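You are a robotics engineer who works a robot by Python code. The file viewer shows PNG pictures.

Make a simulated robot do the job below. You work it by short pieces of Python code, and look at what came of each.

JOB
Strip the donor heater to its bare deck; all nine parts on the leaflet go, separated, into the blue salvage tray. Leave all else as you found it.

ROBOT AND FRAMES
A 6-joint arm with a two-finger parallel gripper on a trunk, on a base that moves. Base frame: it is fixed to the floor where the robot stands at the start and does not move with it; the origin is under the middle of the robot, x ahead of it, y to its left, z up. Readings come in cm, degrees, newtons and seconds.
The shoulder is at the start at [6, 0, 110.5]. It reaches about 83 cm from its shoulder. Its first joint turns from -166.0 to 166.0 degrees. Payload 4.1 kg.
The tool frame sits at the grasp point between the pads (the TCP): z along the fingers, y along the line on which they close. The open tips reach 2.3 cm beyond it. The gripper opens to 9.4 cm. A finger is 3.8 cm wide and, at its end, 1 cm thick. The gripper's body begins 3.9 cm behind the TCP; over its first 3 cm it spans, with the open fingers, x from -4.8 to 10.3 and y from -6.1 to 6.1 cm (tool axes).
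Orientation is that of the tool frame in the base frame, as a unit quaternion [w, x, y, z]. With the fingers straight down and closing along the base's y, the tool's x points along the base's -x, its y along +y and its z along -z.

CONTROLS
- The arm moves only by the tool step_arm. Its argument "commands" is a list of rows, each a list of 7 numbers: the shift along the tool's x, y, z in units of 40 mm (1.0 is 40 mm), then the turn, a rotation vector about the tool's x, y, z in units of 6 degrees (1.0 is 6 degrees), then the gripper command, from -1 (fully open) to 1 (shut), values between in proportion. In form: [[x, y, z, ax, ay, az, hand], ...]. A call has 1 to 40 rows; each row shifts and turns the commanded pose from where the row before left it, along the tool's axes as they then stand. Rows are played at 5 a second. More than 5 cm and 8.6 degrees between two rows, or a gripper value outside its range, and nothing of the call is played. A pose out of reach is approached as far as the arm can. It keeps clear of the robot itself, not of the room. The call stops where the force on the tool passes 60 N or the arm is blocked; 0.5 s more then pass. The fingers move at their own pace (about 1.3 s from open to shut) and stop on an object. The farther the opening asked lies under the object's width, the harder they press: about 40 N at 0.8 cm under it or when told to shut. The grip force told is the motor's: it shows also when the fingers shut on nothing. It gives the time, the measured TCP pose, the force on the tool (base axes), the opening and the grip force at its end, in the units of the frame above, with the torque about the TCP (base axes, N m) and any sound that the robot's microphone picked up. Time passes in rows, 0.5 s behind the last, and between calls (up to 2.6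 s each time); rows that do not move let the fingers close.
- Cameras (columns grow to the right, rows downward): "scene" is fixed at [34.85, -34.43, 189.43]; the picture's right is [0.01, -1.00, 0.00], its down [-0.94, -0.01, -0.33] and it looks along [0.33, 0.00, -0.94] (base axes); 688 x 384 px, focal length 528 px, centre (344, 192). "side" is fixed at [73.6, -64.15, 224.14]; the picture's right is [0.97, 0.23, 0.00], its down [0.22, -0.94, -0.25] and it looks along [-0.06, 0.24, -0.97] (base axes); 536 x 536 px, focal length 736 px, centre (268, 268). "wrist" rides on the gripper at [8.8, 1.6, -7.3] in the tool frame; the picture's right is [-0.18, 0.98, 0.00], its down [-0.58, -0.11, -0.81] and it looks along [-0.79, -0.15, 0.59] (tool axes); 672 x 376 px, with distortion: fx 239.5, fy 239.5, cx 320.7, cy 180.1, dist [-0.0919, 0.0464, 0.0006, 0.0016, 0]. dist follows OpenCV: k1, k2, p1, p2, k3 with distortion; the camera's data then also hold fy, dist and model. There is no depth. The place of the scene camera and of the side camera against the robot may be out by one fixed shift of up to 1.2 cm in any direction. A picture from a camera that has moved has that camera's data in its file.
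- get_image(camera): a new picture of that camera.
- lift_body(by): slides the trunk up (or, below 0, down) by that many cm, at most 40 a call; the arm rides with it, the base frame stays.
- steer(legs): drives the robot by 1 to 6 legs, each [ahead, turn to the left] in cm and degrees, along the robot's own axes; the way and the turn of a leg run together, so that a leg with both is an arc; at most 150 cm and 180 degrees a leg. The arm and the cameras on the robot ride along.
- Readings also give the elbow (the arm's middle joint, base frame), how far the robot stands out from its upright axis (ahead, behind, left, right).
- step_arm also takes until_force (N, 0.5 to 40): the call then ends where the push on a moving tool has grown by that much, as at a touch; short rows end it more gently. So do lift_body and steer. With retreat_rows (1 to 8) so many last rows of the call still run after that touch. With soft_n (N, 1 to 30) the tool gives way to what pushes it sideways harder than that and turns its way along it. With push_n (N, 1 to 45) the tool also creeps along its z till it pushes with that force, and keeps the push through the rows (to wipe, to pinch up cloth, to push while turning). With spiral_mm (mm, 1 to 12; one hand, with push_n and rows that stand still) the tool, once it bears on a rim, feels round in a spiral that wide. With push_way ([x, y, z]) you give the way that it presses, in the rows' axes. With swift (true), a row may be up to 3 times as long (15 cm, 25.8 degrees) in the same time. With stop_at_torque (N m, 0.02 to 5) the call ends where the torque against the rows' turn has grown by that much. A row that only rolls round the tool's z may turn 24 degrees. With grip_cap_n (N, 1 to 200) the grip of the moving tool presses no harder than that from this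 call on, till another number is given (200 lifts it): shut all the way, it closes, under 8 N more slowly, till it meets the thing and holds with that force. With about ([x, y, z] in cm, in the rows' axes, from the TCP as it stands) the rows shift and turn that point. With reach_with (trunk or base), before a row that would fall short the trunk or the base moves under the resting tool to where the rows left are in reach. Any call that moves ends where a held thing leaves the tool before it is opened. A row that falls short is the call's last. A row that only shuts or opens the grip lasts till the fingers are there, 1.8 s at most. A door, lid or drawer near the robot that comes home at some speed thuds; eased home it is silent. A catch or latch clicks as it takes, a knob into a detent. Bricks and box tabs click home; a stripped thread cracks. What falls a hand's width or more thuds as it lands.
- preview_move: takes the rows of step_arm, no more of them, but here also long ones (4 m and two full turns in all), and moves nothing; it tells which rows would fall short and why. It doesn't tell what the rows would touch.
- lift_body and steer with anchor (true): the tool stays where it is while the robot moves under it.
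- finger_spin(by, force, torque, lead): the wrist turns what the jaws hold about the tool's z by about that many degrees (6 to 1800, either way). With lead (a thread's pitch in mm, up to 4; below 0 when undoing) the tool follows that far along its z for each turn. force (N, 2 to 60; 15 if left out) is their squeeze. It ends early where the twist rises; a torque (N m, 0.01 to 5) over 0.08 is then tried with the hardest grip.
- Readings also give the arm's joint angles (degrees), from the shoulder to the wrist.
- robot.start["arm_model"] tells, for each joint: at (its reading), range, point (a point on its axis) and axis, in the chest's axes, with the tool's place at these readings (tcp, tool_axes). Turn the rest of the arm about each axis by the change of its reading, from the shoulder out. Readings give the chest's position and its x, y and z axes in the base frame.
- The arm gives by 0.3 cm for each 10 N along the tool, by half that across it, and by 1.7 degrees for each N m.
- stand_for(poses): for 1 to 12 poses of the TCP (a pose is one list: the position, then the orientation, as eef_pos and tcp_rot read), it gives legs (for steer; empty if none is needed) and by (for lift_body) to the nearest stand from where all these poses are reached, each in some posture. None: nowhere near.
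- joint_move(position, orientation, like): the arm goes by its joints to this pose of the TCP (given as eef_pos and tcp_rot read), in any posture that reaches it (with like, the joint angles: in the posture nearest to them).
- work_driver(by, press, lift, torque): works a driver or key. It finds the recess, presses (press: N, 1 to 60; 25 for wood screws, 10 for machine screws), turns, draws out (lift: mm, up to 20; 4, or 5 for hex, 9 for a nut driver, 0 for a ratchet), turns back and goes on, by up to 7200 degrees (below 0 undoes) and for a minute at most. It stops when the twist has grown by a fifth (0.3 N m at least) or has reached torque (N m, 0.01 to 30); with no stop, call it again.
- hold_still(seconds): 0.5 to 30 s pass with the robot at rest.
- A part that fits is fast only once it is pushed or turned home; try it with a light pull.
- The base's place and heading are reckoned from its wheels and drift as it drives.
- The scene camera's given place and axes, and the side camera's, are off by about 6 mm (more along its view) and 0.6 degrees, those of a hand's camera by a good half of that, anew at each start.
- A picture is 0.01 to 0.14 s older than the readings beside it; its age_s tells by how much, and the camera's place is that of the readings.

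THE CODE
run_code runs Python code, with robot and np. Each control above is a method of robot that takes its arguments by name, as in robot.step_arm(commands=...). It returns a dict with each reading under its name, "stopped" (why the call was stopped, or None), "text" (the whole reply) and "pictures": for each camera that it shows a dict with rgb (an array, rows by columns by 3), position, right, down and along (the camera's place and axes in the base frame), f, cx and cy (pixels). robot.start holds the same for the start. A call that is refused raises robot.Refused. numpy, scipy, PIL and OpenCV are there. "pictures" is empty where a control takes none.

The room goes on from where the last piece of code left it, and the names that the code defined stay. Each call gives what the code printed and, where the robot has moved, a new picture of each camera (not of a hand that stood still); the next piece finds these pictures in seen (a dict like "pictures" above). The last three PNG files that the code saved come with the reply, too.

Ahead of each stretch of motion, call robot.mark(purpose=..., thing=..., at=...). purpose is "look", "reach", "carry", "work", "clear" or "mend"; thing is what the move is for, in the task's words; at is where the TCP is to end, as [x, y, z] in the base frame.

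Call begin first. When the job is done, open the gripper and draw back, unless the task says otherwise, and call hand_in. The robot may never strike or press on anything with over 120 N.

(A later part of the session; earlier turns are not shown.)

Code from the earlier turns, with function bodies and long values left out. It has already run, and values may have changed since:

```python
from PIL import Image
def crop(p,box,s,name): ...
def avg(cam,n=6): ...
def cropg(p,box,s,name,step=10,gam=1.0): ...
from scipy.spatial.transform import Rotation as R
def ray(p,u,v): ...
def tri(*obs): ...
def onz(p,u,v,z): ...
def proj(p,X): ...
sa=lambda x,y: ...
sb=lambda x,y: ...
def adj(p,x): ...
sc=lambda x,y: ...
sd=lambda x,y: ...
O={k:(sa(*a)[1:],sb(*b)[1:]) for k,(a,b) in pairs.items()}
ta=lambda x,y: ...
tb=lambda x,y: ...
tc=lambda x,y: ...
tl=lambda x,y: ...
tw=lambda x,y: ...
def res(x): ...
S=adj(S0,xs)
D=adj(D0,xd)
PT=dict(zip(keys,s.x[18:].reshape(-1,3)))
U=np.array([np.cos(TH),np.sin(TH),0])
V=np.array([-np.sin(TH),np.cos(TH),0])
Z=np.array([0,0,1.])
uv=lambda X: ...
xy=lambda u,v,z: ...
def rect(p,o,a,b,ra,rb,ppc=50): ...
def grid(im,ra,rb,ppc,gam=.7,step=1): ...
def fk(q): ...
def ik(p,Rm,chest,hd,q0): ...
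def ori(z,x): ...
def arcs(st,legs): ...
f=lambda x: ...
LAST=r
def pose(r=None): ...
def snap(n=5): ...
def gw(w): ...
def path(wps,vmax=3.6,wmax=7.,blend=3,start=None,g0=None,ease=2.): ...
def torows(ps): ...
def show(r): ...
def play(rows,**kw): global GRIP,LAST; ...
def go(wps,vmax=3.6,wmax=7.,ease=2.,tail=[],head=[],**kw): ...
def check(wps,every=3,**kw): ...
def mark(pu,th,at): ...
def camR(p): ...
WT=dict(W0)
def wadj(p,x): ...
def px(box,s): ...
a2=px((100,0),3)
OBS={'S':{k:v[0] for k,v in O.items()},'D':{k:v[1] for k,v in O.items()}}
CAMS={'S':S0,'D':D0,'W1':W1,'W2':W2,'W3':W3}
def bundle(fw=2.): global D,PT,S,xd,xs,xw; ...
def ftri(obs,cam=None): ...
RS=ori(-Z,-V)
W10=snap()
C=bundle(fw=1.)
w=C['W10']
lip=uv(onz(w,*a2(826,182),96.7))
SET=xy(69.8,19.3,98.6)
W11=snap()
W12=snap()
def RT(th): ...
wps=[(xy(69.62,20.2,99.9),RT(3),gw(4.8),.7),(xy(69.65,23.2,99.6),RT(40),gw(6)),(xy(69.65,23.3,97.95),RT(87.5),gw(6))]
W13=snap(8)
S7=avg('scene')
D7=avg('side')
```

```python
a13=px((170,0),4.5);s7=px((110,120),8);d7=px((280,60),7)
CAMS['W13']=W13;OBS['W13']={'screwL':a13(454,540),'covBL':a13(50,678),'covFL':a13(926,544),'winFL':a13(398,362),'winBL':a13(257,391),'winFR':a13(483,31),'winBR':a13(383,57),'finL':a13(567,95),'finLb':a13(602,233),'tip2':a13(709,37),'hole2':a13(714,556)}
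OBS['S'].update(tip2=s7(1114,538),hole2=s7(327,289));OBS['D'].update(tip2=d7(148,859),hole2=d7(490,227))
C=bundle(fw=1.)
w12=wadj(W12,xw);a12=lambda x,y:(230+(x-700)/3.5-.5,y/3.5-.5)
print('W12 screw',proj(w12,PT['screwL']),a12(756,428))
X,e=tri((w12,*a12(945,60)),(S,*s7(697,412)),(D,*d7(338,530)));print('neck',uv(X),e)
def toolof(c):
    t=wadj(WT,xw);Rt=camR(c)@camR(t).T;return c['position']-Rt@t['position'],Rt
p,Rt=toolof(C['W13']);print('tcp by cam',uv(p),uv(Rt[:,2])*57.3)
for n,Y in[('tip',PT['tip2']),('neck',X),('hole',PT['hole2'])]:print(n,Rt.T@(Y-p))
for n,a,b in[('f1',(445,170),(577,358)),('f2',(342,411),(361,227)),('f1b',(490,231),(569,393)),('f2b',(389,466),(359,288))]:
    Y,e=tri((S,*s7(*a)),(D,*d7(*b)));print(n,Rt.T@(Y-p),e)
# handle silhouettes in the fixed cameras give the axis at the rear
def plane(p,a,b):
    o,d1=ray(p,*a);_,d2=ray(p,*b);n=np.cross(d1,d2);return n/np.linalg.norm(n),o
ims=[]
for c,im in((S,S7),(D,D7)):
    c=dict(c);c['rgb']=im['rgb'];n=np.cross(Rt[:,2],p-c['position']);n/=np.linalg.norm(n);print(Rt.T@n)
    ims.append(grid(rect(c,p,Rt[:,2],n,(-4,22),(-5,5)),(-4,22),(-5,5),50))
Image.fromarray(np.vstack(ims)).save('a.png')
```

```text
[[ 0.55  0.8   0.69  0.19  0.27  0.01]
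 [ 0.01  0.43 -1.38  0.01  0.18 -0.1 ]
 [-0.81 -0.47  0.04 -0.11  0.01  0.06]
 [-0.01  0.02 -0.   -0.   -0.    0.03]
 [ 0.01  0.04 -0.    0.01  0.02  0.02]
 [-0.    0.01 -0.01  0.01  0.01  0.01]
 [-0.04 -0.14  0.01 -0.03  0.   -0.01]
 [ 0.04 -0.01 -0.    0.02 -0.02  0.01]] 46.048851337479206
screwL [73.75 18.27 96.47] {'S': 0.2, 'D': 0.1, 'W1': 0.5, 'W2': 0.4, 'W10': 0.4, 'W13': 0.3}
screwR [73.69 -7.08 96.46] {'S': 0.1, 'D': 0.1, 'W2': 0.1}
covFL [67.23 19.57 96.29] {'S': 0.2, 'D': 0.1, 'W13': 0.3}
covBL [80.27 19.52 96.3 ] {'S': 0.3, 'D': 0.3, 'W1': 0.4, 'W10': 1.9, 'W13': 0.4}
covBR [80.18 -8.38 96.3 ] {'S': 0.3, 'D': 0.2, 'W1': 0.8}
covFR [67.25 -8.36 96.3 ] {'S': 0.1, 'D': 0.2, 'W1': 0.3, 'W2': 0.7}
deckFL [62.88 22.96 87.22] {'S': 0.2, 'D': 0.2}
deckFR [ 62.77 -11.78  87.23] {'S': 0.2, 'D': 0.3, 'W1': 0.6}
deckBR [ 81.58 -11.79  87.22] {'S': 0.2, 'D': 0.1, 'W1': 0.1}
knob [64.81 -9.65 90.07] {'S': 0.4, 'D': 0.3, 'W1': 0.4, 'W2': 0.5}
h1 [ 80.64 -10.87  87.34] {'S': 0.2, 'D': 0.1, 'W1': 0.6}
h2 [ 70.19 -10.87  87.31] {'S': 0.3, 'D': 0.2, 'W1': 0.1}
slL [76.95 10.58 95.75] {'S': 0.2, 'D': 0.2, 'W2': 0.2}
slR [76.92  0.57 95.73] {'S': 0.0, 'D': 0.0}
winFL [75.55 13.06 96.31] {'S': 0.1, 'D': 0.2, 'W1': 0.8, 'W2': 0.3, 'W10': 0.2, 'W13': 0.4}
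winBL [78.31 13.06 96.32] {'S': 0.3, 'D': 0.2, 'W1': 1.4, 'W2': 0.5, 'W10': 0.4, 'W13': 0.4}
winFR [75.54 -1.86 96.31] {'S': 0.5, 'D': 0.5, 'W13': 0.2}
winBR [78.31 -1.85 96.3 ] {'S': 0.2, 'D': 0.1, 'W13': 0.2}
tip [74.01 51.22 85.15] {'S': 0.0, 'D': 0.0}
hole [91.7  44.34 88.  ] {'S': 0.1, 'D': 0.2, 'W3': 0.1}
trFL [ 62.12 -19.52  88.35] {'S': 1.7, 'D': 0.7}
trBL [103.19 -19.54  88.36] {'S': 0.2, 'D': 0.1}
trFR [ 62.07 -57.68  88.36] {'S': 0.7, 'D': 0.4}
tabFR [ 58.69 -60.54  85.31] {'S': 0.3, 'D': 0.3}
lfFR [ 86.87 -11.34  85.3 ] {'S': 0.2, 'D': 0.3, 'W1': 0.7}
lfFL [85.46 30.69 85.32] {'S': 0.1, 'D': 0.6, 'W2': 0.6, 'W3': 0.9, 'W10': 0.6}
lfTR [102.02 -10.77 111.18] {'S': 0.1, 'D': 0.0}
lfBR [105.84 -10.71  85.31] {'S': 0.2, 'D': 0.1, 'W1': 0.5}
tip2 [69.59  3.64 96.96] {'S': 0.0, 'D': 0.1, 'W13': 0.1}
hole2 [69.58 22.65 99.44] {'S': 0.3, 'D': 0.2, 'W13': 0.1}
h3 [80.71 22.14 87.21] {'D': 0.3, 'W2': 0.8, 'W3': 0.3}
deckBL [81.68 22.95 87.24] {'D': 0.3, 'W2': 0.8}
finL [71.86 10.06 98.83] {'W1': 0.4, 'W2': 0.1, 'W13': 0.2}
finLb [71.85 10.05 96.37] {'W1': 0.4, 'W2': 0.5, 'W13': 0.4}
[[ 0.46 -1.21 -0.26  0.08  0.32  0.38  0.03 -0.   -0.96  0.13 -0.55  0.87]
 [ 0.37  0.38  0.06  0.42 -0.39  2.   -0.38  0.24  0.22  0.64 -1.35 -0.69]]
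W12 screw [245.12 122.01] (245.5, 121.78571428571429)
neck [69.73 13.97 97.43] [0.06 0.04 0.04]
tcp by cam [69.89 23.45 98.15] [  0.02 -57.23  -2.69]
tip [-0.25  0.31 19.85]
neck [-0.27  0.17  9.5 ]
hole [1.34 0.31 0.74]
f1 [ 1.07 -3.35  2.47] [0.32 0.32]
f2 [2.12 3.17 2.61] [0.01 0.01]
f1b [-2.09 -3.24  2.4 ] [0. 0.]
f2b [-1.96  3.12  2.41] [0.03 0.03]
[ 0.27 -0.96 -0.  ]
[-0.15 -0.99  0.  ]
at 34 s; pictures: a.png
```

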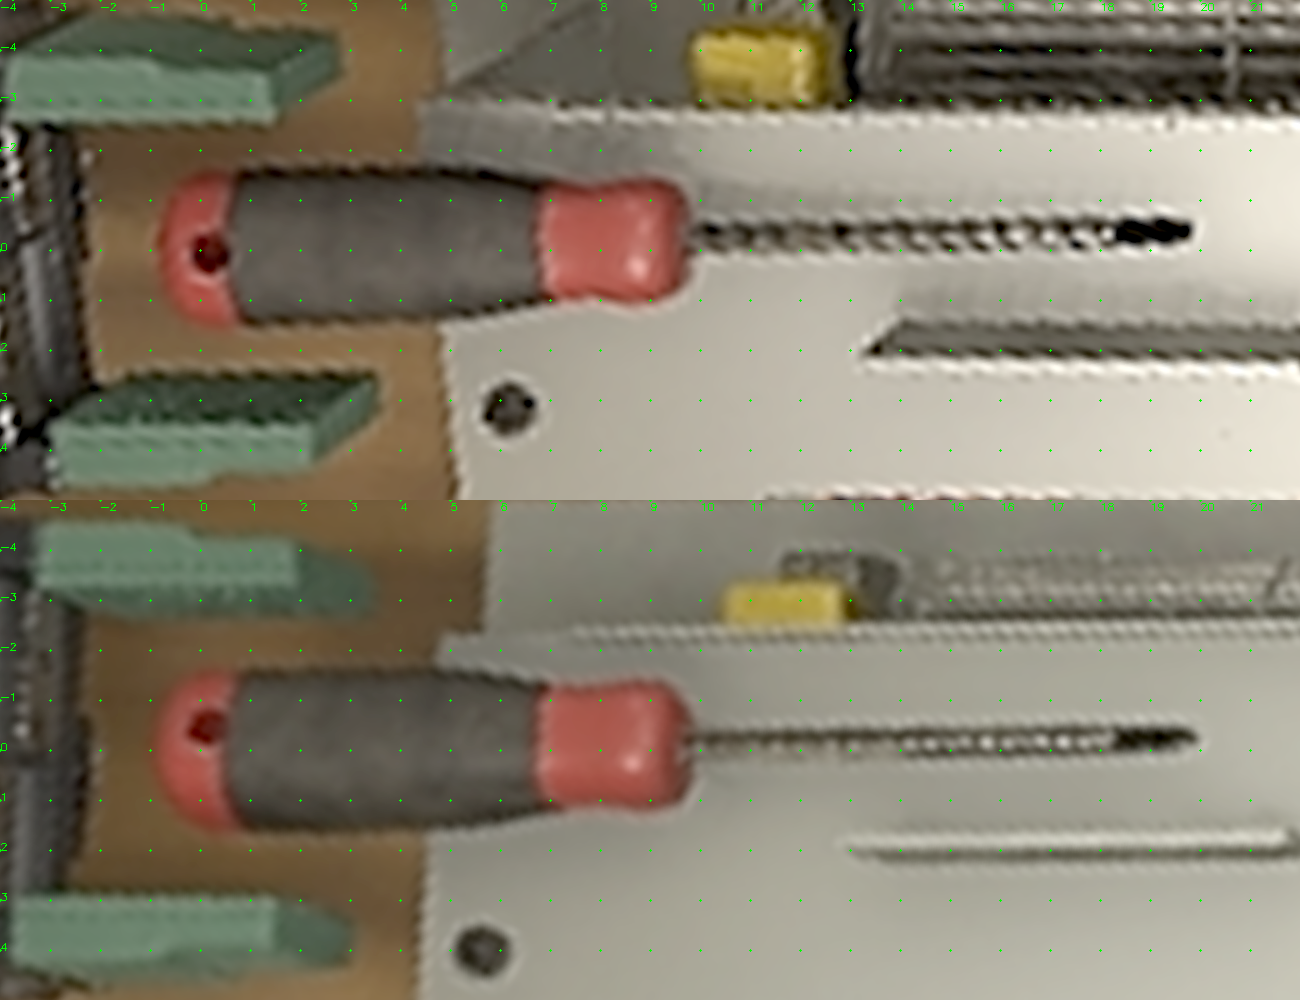

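```python
p,Rm=pose();p2=p+Rm@np.array([-.22,.02,1.4]);R2=Rm@R.from_rotvec(np.radians([-.8,0,0])).as_matrix()
mark('reach','screwdriver',p2)
go([(p2,R2,gw(4.5))],vmax=.5,ease=1,until_force=5)
if not LAST['stopped']:
    play([[0,0,0,0,0,0,1.]])
W14=snap(8)
cropg(W14,(170,0,470,215),4.5,'a.png',step=10,gam=.7)
SL=PT['screwL'].copy();SL[2]=96.65;SR=PT['screwR'].copy();SR[2]=96.65
p,Rm=pose()
RV=ori(-Z,-V)
wps=[(p+3*Z,Rm,1,1.5),(xy(70.5,22,109),RT(60),1),(xy(72,20,117),RT(25),1),(SL+20.5*Z,RV,1)]
check(wps,wmax=5.5)
for a,b,g in path(wps,wmax=5.5)[::2]:print(uv(a+18.45*b[:,2]))
```

```text
t 35.4 uv [69.73 21.91 97.74] z [-0.014, -0.999, -0.048] x [-0.01, -0.048, 0.999] F [0.9, 1.6, 2.3] T [-0.03, -0.04, 0.07] w 4.49 ff 0.2 q [-38.5, 50.8, 0.0, 103.7, -52.0, 103.5, -19.3] stop None
    joints allow a turn about the tool's z of: [190.0, -150.0]
t 36.1 uv [69.78 21.86 97.7 ] z [-0.014, -0.999, -0.047] x [-0.004, -0.047, 0.999] F [-0.1, 0.3, 0.8] T [0.04, 0.0, -0.01] w 3.25 ff 39.8 q [-38.5, 51.0, 0.0, 103.6, -52.2, 103.5, -19.6] stop None
    mean force: [0.73, 0.51, 0.08]
    joints allow a turn about the tool's z of: [190.0, -150.0]
0 [69.78 21.86 97.7 ] [-38.  51.   0. 103. -52. 103. -20.] 0.0
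3 [ 69.81  21.87 100.71] [-38.  46.   0. 105. -52. 104. -22.] 0.0
6 [ 70.21  21.94 105.65] [-37.  32.   0. 108. -49.  97. -30.] 0.0
9 [ 70.73  21.69 110.24] [-34.  20.   0. 108. -42.  90. -40.] 0.0
12 [ 71.44  20.75 113.99] [-29.  11.   0. 107. -33.  84. -51.] 0.0
15 [ 72.23  19.77 116.96] [-21.   5.   0. 104. -21.  80. -63.] 0.0
18 [ 73.37  18.64 117.12] [-12.   4.   0. 104.  -5.  74. -76.] 0.0
20 [ 73.75  18.27 117.15] [ -9.   4.   0. 104.   0.  73. -80.] 0.0
[69.51  3.43 96.83]
[69.51  3.43 98.31]
[69.71  3.62 99.74]
[70.11  4.5  99.65]
[70.51  5.93 99.67]
[70.97  7.43 99.41]
[71.44  9.35 99.48]
[71.92 11.68 99.97]
[72.61 14.21 99.35]
[73.37 16.9  98.75]
[73.75 18.27 98.7 ]
at 36 s; pictures: scene, wrist, side, a.png
```

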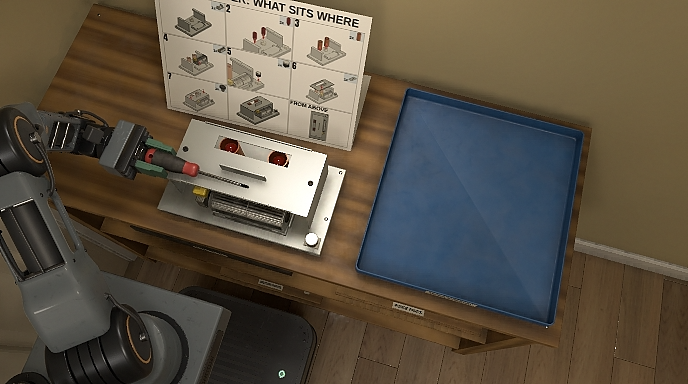

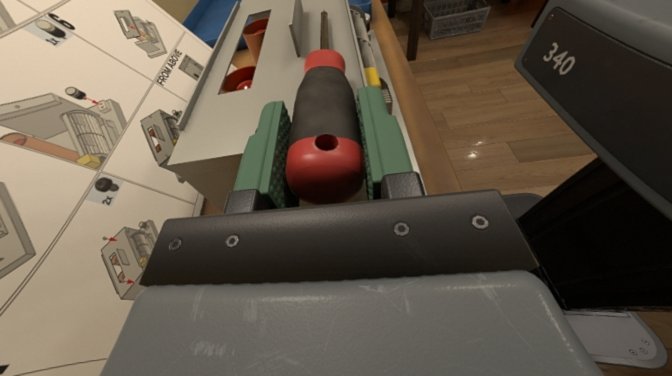

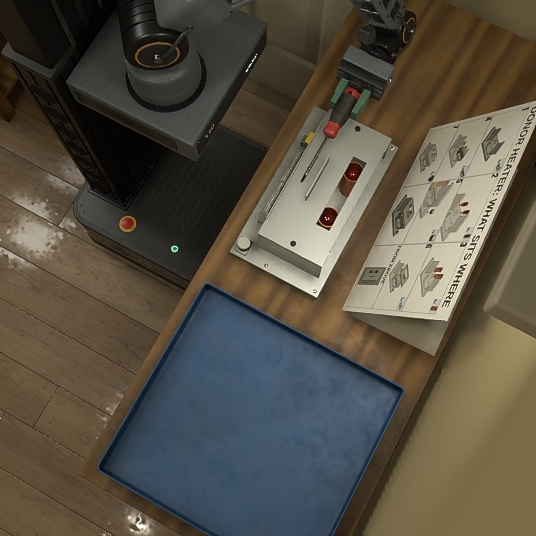

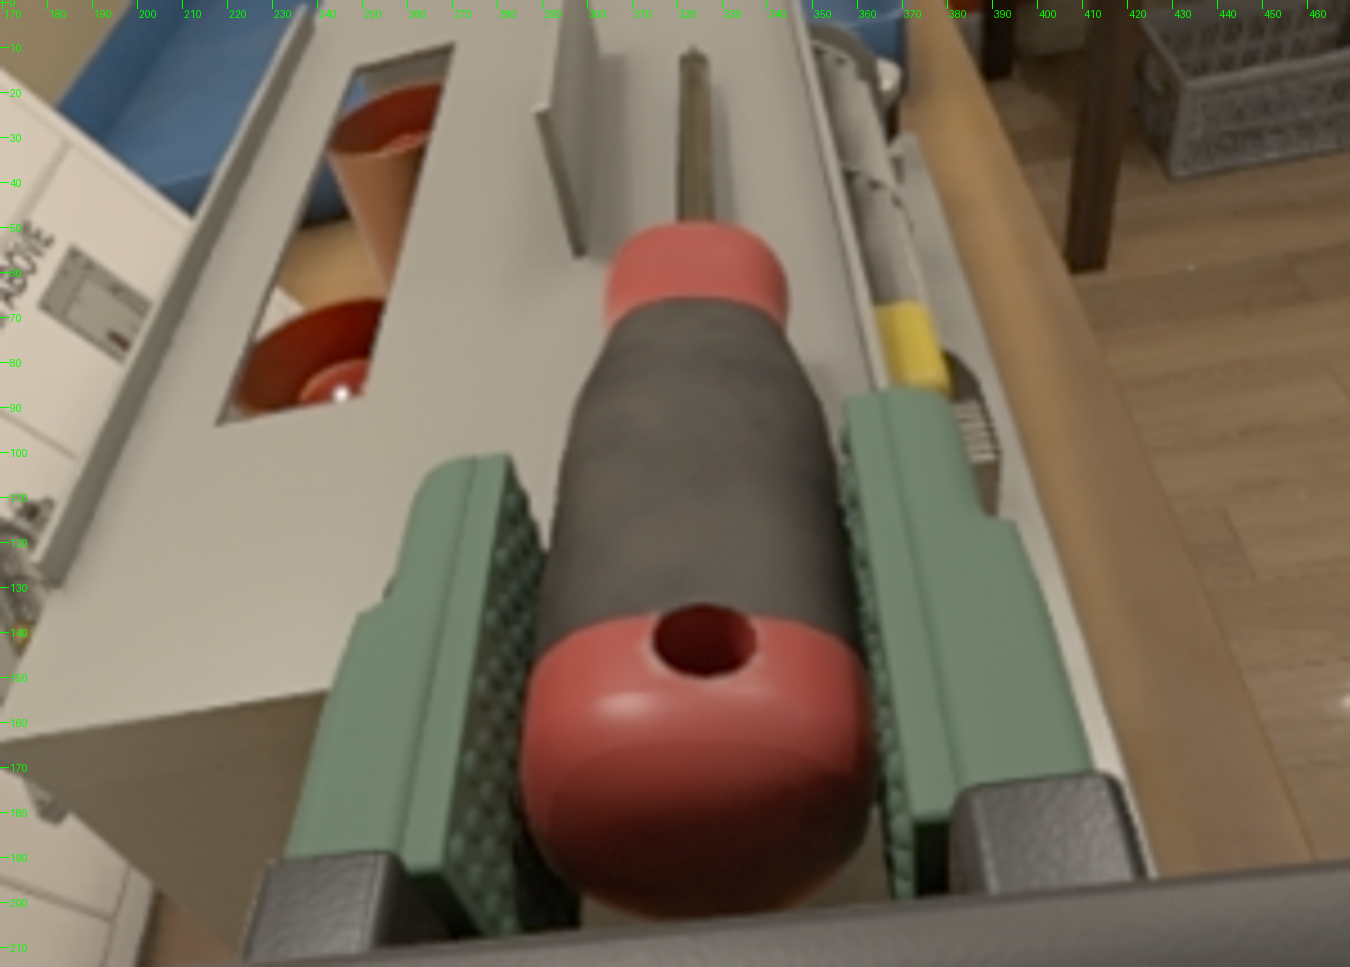

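```python
LT=18.35
def tipw(t,Rm,g=1,v=None):
    w=(t-LT*Rm[:,2],Rm,g);return w+(v,) if v else w
mark('reach','left cover screw',SL+(LT+.7)*Z)
wps=[(p+3.5*Z,Rm,1,1.5),tipw(xy(69.8,7,102),RT(62)),tipw(xy(71.5,12.5,102),RT(33)),tipw(SL+3.5*Z,RV),tipw(SL+1.3*Z,RV,1,1.2)]
go(wps,wmax=6)
def look3(c,half=22):
    global Wc,Sc,Dc
    Wc=snap(10);Sc=dict(S,rgb=avg('scene',8)['rgb']);Dc=dict(D,rgb=avg('side',8)['rgb']);B=[]
    for cam,n in((wadj(Wc,xw),'a'),(Sc,'b'),(Dc,'c')):
        q=proj(cam,c).round().astype(int);box=(q[0]-half,max(q[1]-half,0),q[0]+half,max(q[1]-half,0)+2*half);cropg(cam,box,16,n+'.png',step=5,gam=.8);B.append(px(box,16))
    return B
pw,ps_,pd=look3(SL+.8*Z)
```

```text
t 40.6 uv [ 73.62  18.28 116.36] z [0.0, -0.003, -1.0] x [0.002, -1.0, 0.003] F [0.3, 0.2, -0.7] T [-0.01, 0.01, -0.01] w 3.24 ff 40.3 q [-9.3, 3.6, 0.0, 105.1, -0.1, 71.3, -80.3] stop None
    joints allow a turn about the tool's z of: [250.0, -90.0]
at 41 s; pictures: scene, wrist, side, a.png, b.png, c.png
```

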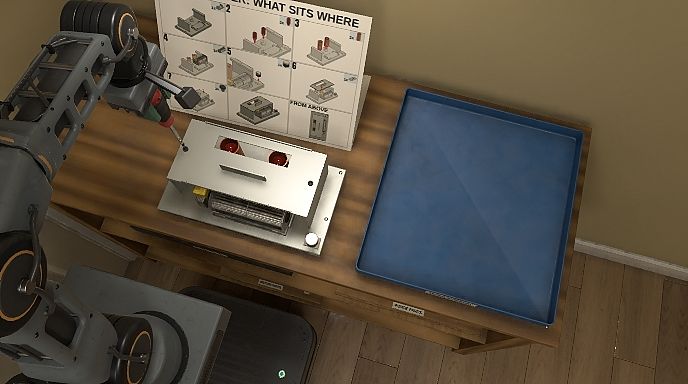

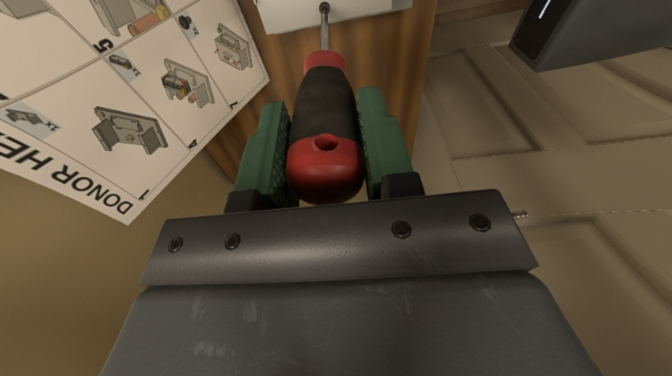

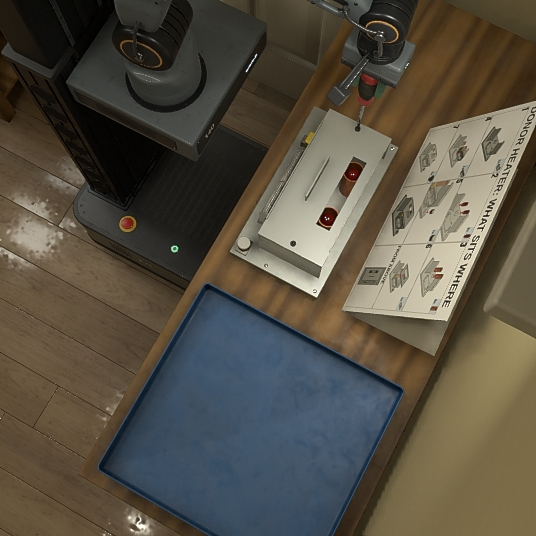

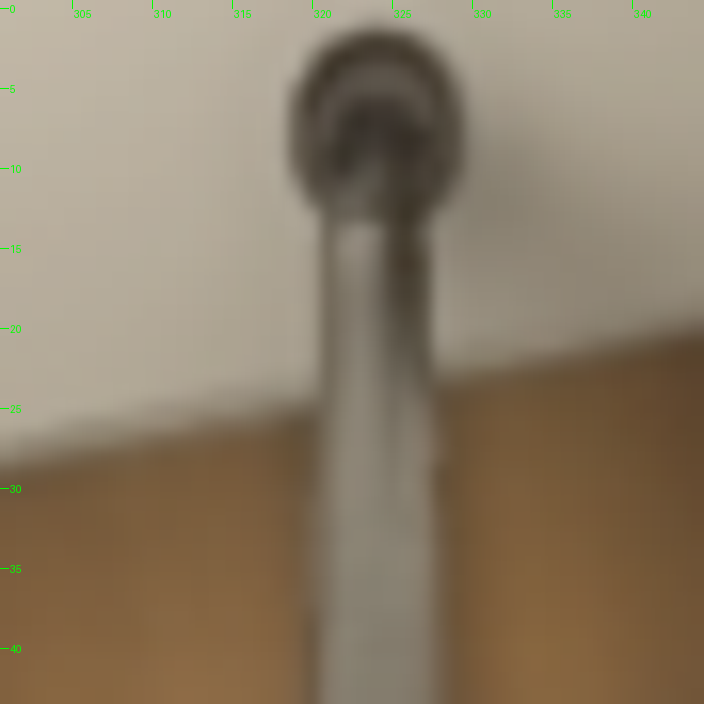

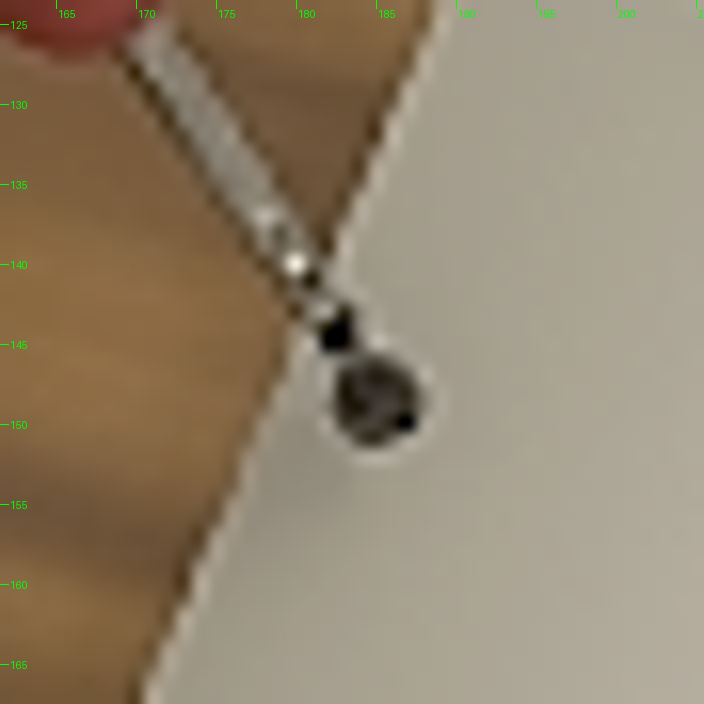

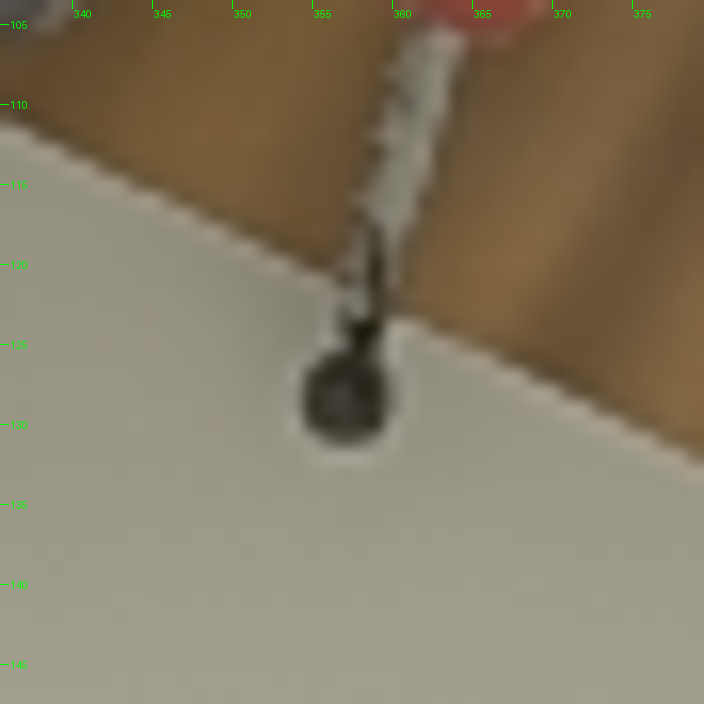

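```python
w=wadj(Wc,xw);p,Rt=toolof(w);print(uv(p),uv(Rt[:,2])*57.3)
print('screw by wrist',uv(onz(w,*pw(376,125),96.47)),'fit',uv(SL))
TIPPX=a13(693,46)
X,e=tri((w,*TIPPX),(S,*ps_(346,352)),(D,*pd(358,348)));print('tip',uv(X),e,Rt.T@(X-p))
print('tip by wrist',uv(onz(w,*TIPPX,p[2]-LT)))
for c,f,pts in((S,ps_,[(150,55),(215,150),(275,240),(335,333)]),(D,pd,[(432,50),(408,150),(385,230),(361,335)])):
    for q in pts:
        o,d=ray(c,*f(*q));n=np.cross(d,Z);n/=np.linalg.norm(n);print(uv(n),round((o-SL)@n,2))
p14,R14=toolof(wadj(W14,xw));print(R14.T@(PT['tip2']-p14))
```

```text
[ 73.66  18.17 116.41] [ -0.07  -0.11 -57.3 ]
screw by wrist [73.61 18.33 96.47] fit [73.75 18.27 96.65]
tip [73.7  18.14 97.96] [0.1  0.03 0.08] [ 0.   -0.06 18.45]
tip by wrist [73.62 18.04 98.06]
[ 0.8 -0.6  0. ] 0.18
[ 0.8 -0.6  0. ] 0.16
[ 0.8 -0.6  0. ] 0.12
[ 0.8 -0.6  0. ] 0.06
[0.97 0.23 0.  ] -0.04
[0.97 0.23 0.  ] -0.02
[0.97 0.23 0.  ] -0.04
[0.97 0.23 0.  ] 0.0
[ 0.26 -0.07 18.44]
at 41 s; pictures: none, as the robot has not moved
```

```python
p,Rm=pose()
go([(p+.17*V-.65*Z,RV,1)],vmax=.5,ease=.5)
mark('work','left cover screw',SL+LT*Z)
LAST=robot.work_driver(by=-720,press=10,lift=4);show(LAST)
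pw,ps_,pd=look3(SL+.5*Z)
```

```text
t 41.3 uv [ 73.64  18.55 115.63] z [0.0, -0.003, -1.0] x [0.002, -1.0, 0.003] F [-0.3, -0.4, -1.2] T [0.01, 0.01, 0.01] w 3.24 ff 40.7 q [-9.7, 4.0, 0.0, 105.9, -0.1, 70.1, -80.0] stop None
    joints allow a turn about the tool's z of: [250.0, -90.0]
t 102.8 uv [ 73.6   18.4  115.44] z [-0.005, 0.007, -1.0] x [0.821, -0.571, -0.008] F [0.5, 0.5, -1.3] T [0.01, 0.0, 0.02] w 3.24 ff 40.2 q [-9.3, 4.0, 0.0, 106.2, 0.4, 70.1, -135.7] stop None
    turned: -514.0
at 103 s; pictures: scene, wrist, side, a.png, b.png, c.png
```

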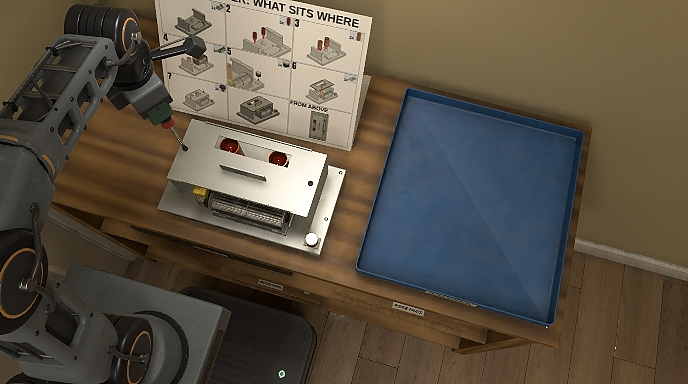

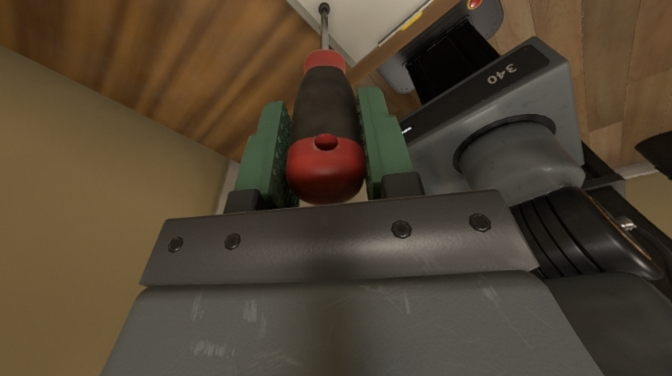

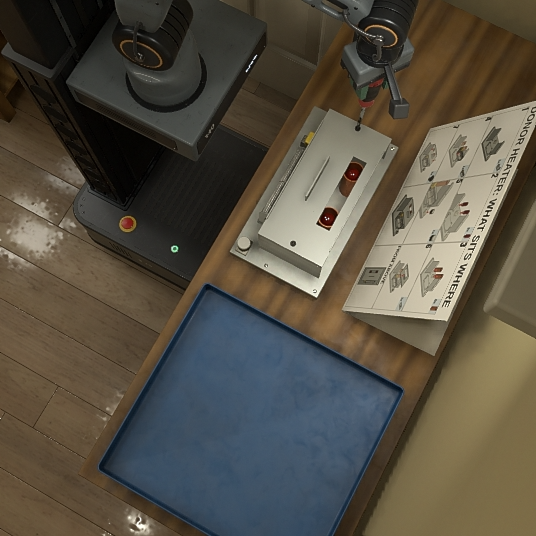

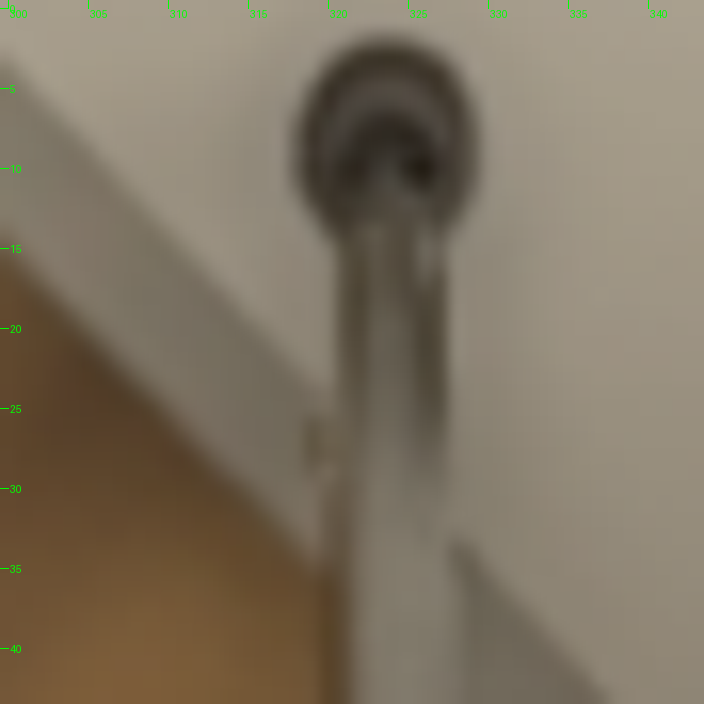

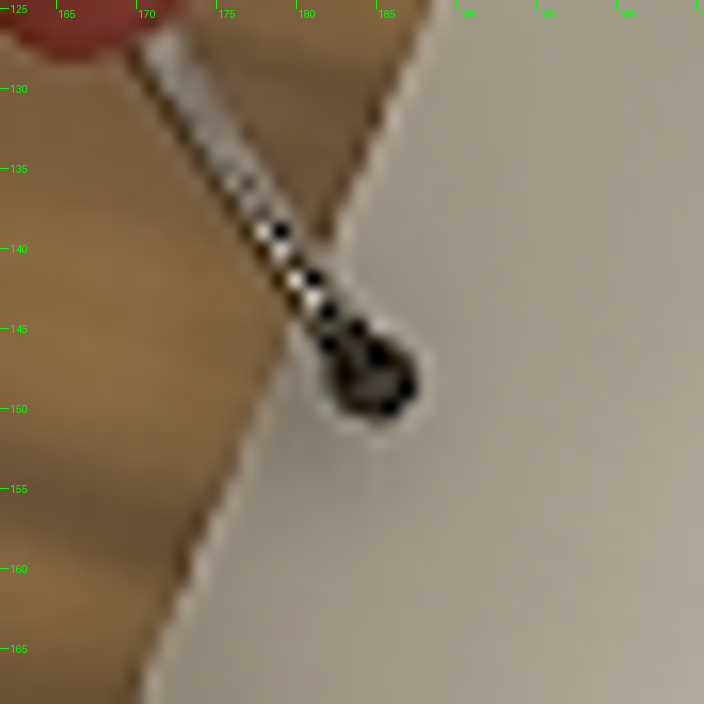

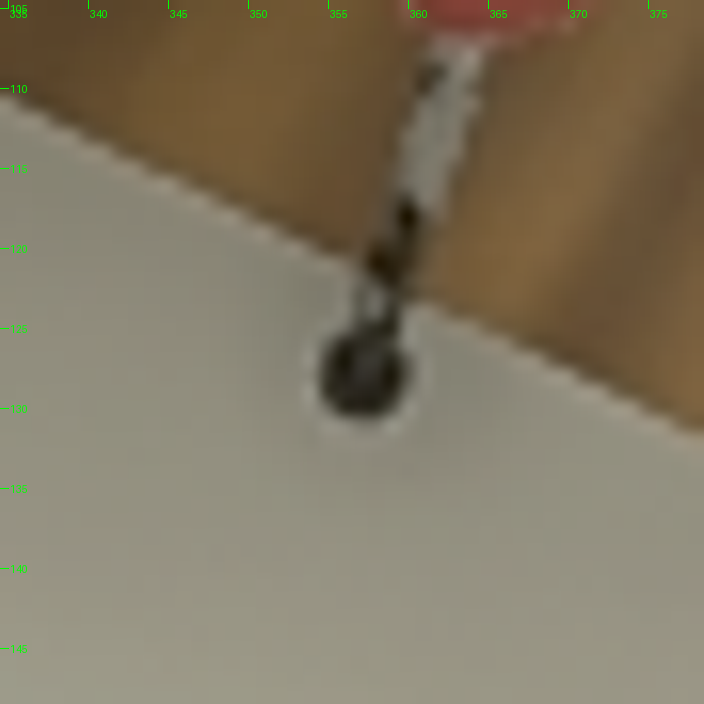

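```python
print(LAST['text'])
w=wadj(Wc,xw)
X,e=tri((w,*pw(386,143)),(S,*ps_(372,376)),(D,*pd(363,373)));print(uv(X),e)
X,e=tri((S,*ps_(372,376)),(D,*pd(363,373)));print(uv(X),e)
def zon(c,q,P):
    zs=np.arange(95,99,.01);return zs[np.argmin(np.linalg.norm(proj(c,[[P[0],P[1],z] for z in zs])-q,axis=1))]
print(zon(S,ps_(372,376),SL),zon(D,pd(363,373),SL),zon(S,O['screwL'][0],SL),zon(D,O['screwL'][1],SL))
a=PT['lfFR']-PT['lfFL'];a/=np.linalg.norm(a);b=PT['lfFR']-PT['lfTR'];b-=a*(a@b);b/=np.linalg.norm(b)
Image.fromarray(np.hstack([rect(wadj(k,xw),PT['lfFL'],a,b,(10,16),(-11,-6),100) for k in(W10,W13)])).save('a.png')
Image.fromarray(rect(wadj(W13,xw),PT['lfFL'],a,b,(0,42),(-30,0),30)).save('b.png')
Image.fromarray(rect(wadj(W10,xw),PT['lfFL'],a,b,(0,16),(-24,0),45)).save('c.png')
```

```text
time_s: 102.8
eef_pos: [75.84, -1.94, 115.44]
tcp_rot: [-0.003, 0.905, -0.425, -0.003]
force: [0.5, 0.5, -1.3]
wrist_torque: [0.01, 0.0, 0.02]
gripper_width: 3.24
finger_force: 40.2
joint angles: [-9.3, 4.0, 0.0, 106.2, 0.4, 70.1, -135.7]
elbow: [43.35, 1.22, 141.35]
trunk travel left (down, up): [-53.5, 5.5]
robot x, y, heading: [31.54, 3.29, -15.3]
stands out: [52.9, 26.4, 27.5, 26.8]
chest position: [31.56, 3.35, 110.53]
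chest axes: [[0.9656, -0.2599, -0.0002], [0.2599, 0.9656, -0.0001], [0.0002, 0.0001, 1.0]]
turned: -514.0
[73.69 18.21 96.84] [0.09 0.03 0.08]
[73.75 18.27 96.65] [0.01 0.01]
96.63000000000083 96.67000000000085 96.45000000000074 96.44000000000074
at 103 s; pictures: a.png, b.png, c.png
```

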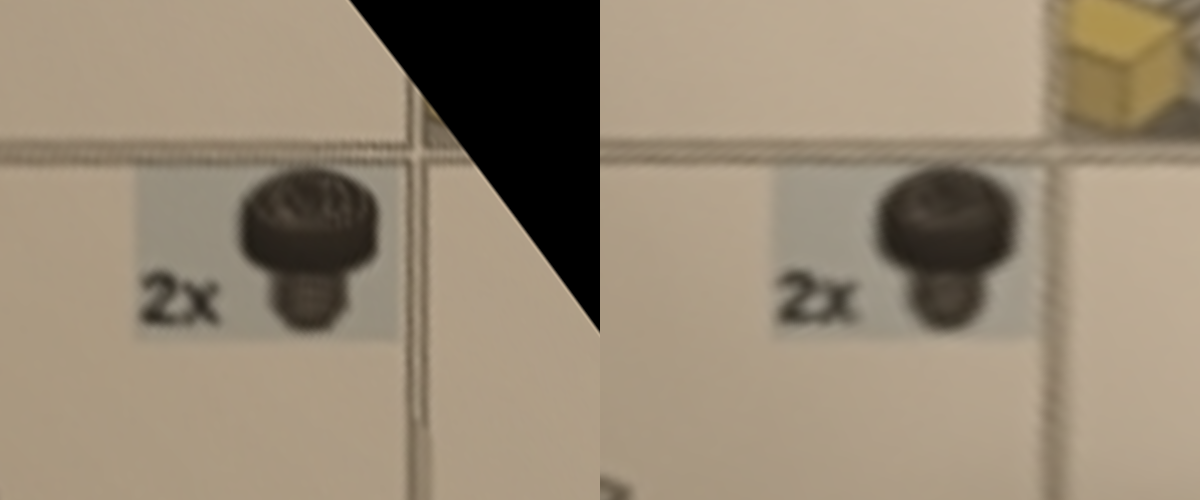

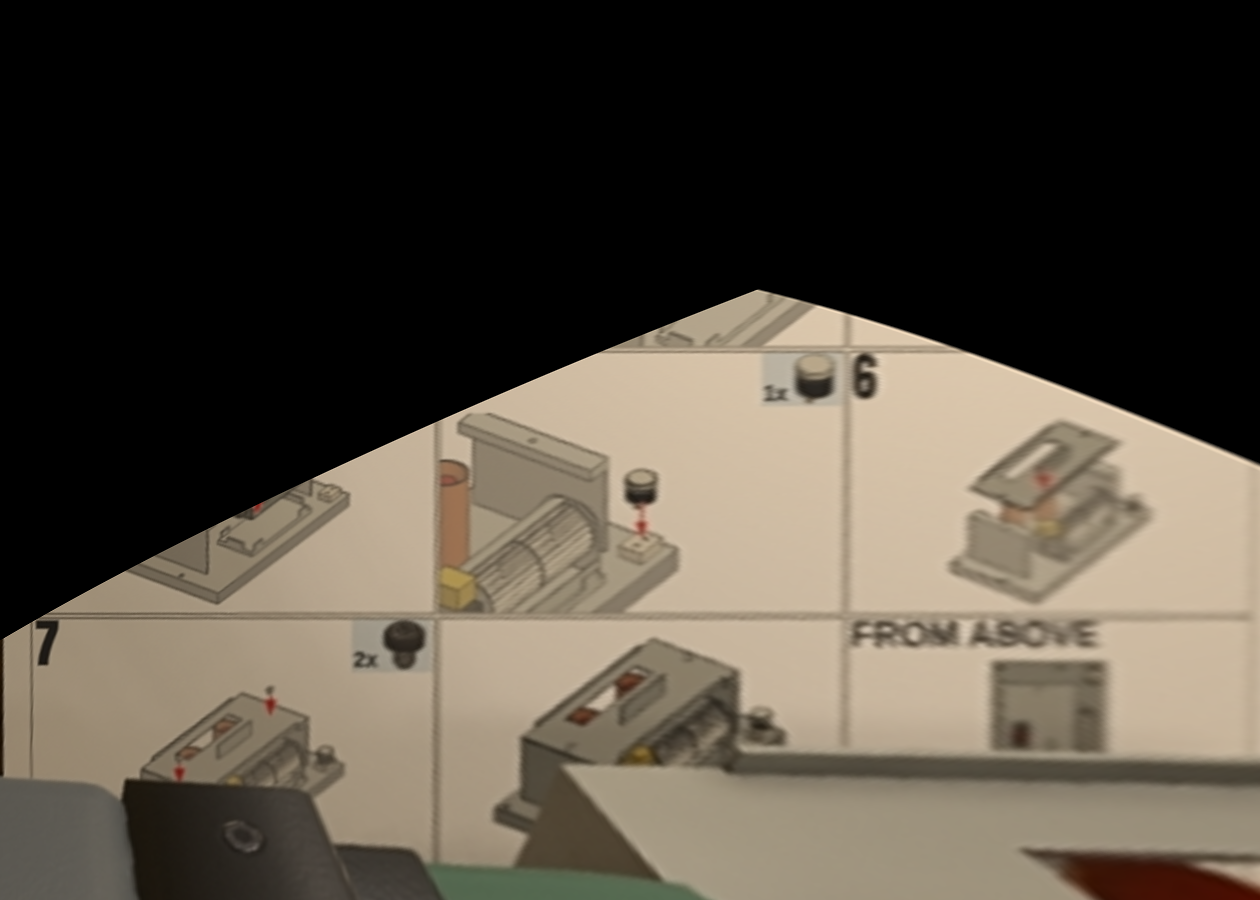

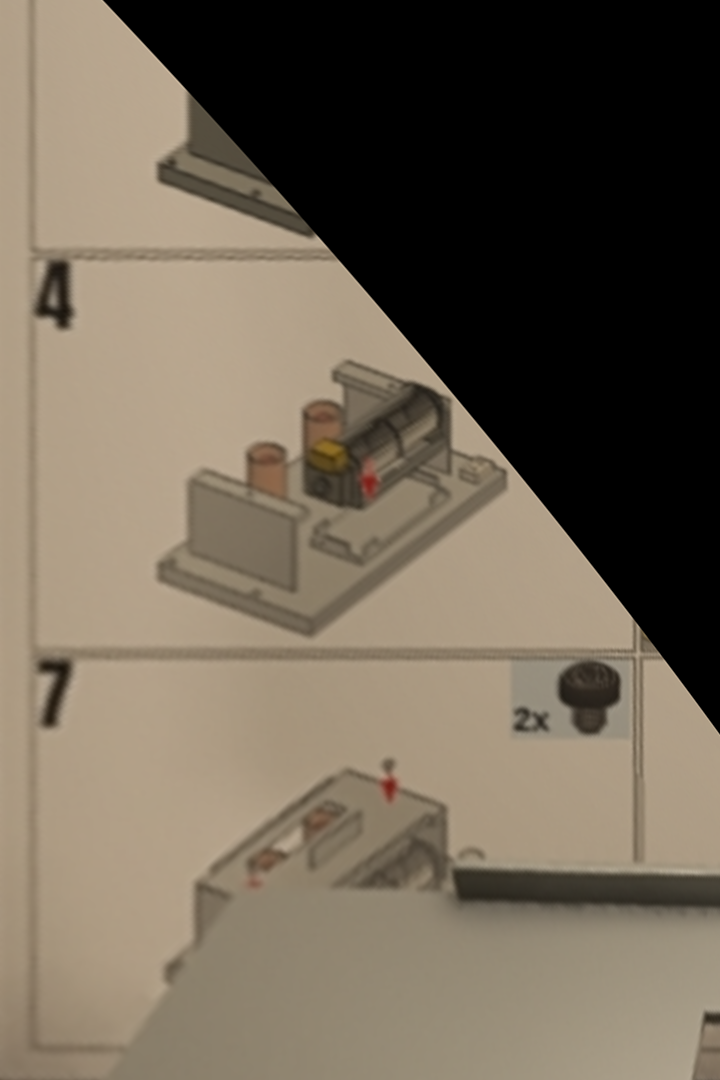

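```python
LAST=robot.work_driver(by=-600,press=10,lift=4);show(LAST)
pw,ps_,pd=look3(SL+.5*Z)
```

```text
t 136.8 uv [ 73.47  18.28 115.22] z [0.006, -0.003, -1.0] x [-0.999, 0.039, -0.007] F [-0.1, 0.6, -0.5] T [-0.04, 0.02, 0.01] w 3.24 ff 40.0 q [-9.5, 3.8, 0.0, 106.7, -0.2, 69.1, 12.1] stop None
    turned: -598.0
at 137 s; pictures: scene, wrist, side, a.png, b.png, c.png
```

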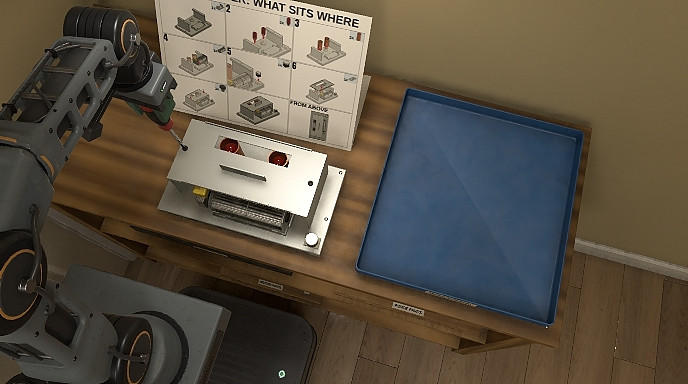

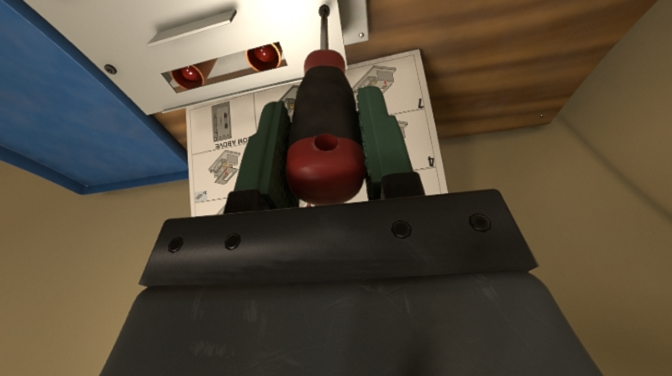

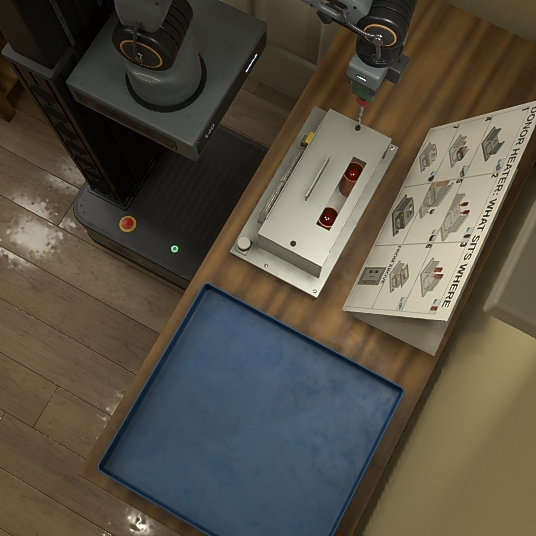

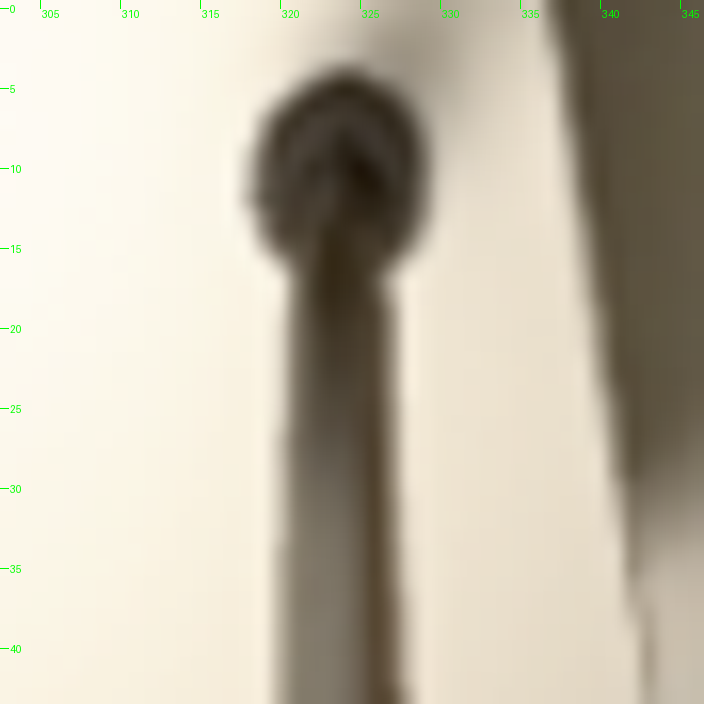

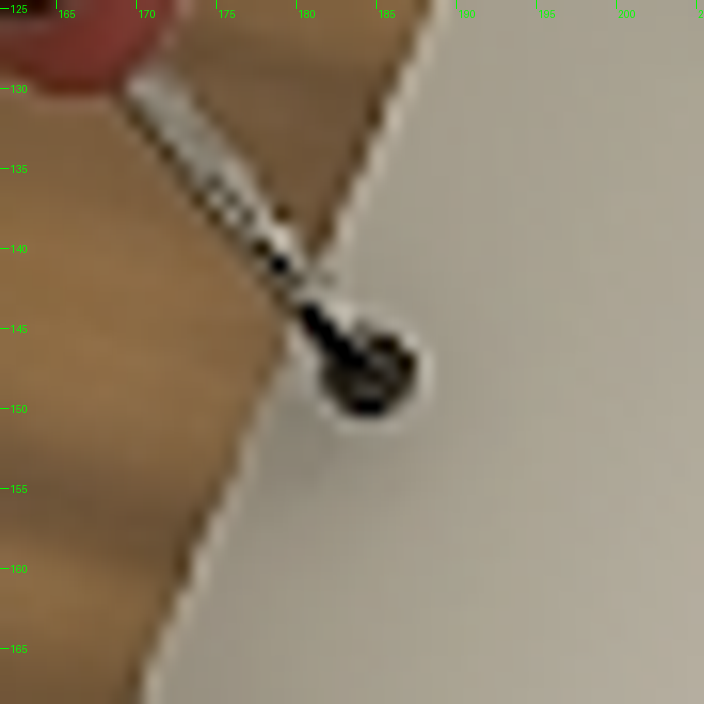

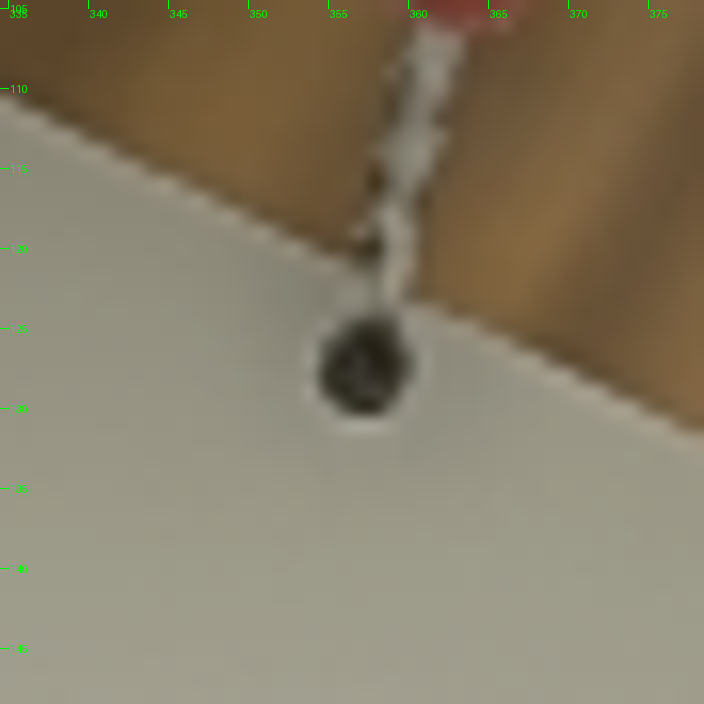

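```python
print(zon(S,ps_(368,371),SL),zon(D,pd(364,368),SL))
w=wadj(Wc,xw);print(uv(onz(w,*pw(339,178),96.8)),uv(onz(w,110.3,68.8,96.47)))
LT=18.45
p,Rm=pose();RU=ori(-Z,-U)
mark('reach','right cover screw',SR+(LT+.7)*Z)
go([(p+2*Z,Rm,1)],vmax=1.2,ease=1)
pw,ps_,pd=look3(SL+.5*Z)
```

```text
96.78000000000091 96.80000000000092
[73.79 18.17 96.8 ] [73.8  -7.   96.47]
t 137.7 uv [ 73.65  18.32 117.26] z [0.006, -0.003, -1.0] x [-0.999, 0.047, -0.007] F [0.8, -0.4, -0.1] T [0.01, -0.01, 0.01] w 3.24 ff 40.3 q [-9.5, 2.9, 0.0, 104.2, -0.2, 72.5, 12.7] stop None
    joints allow a turn about the tool's z of: [160.0, -180.0]
at 138 s; pictures: scene, wrist, side, a.png, b.png, c.png
```

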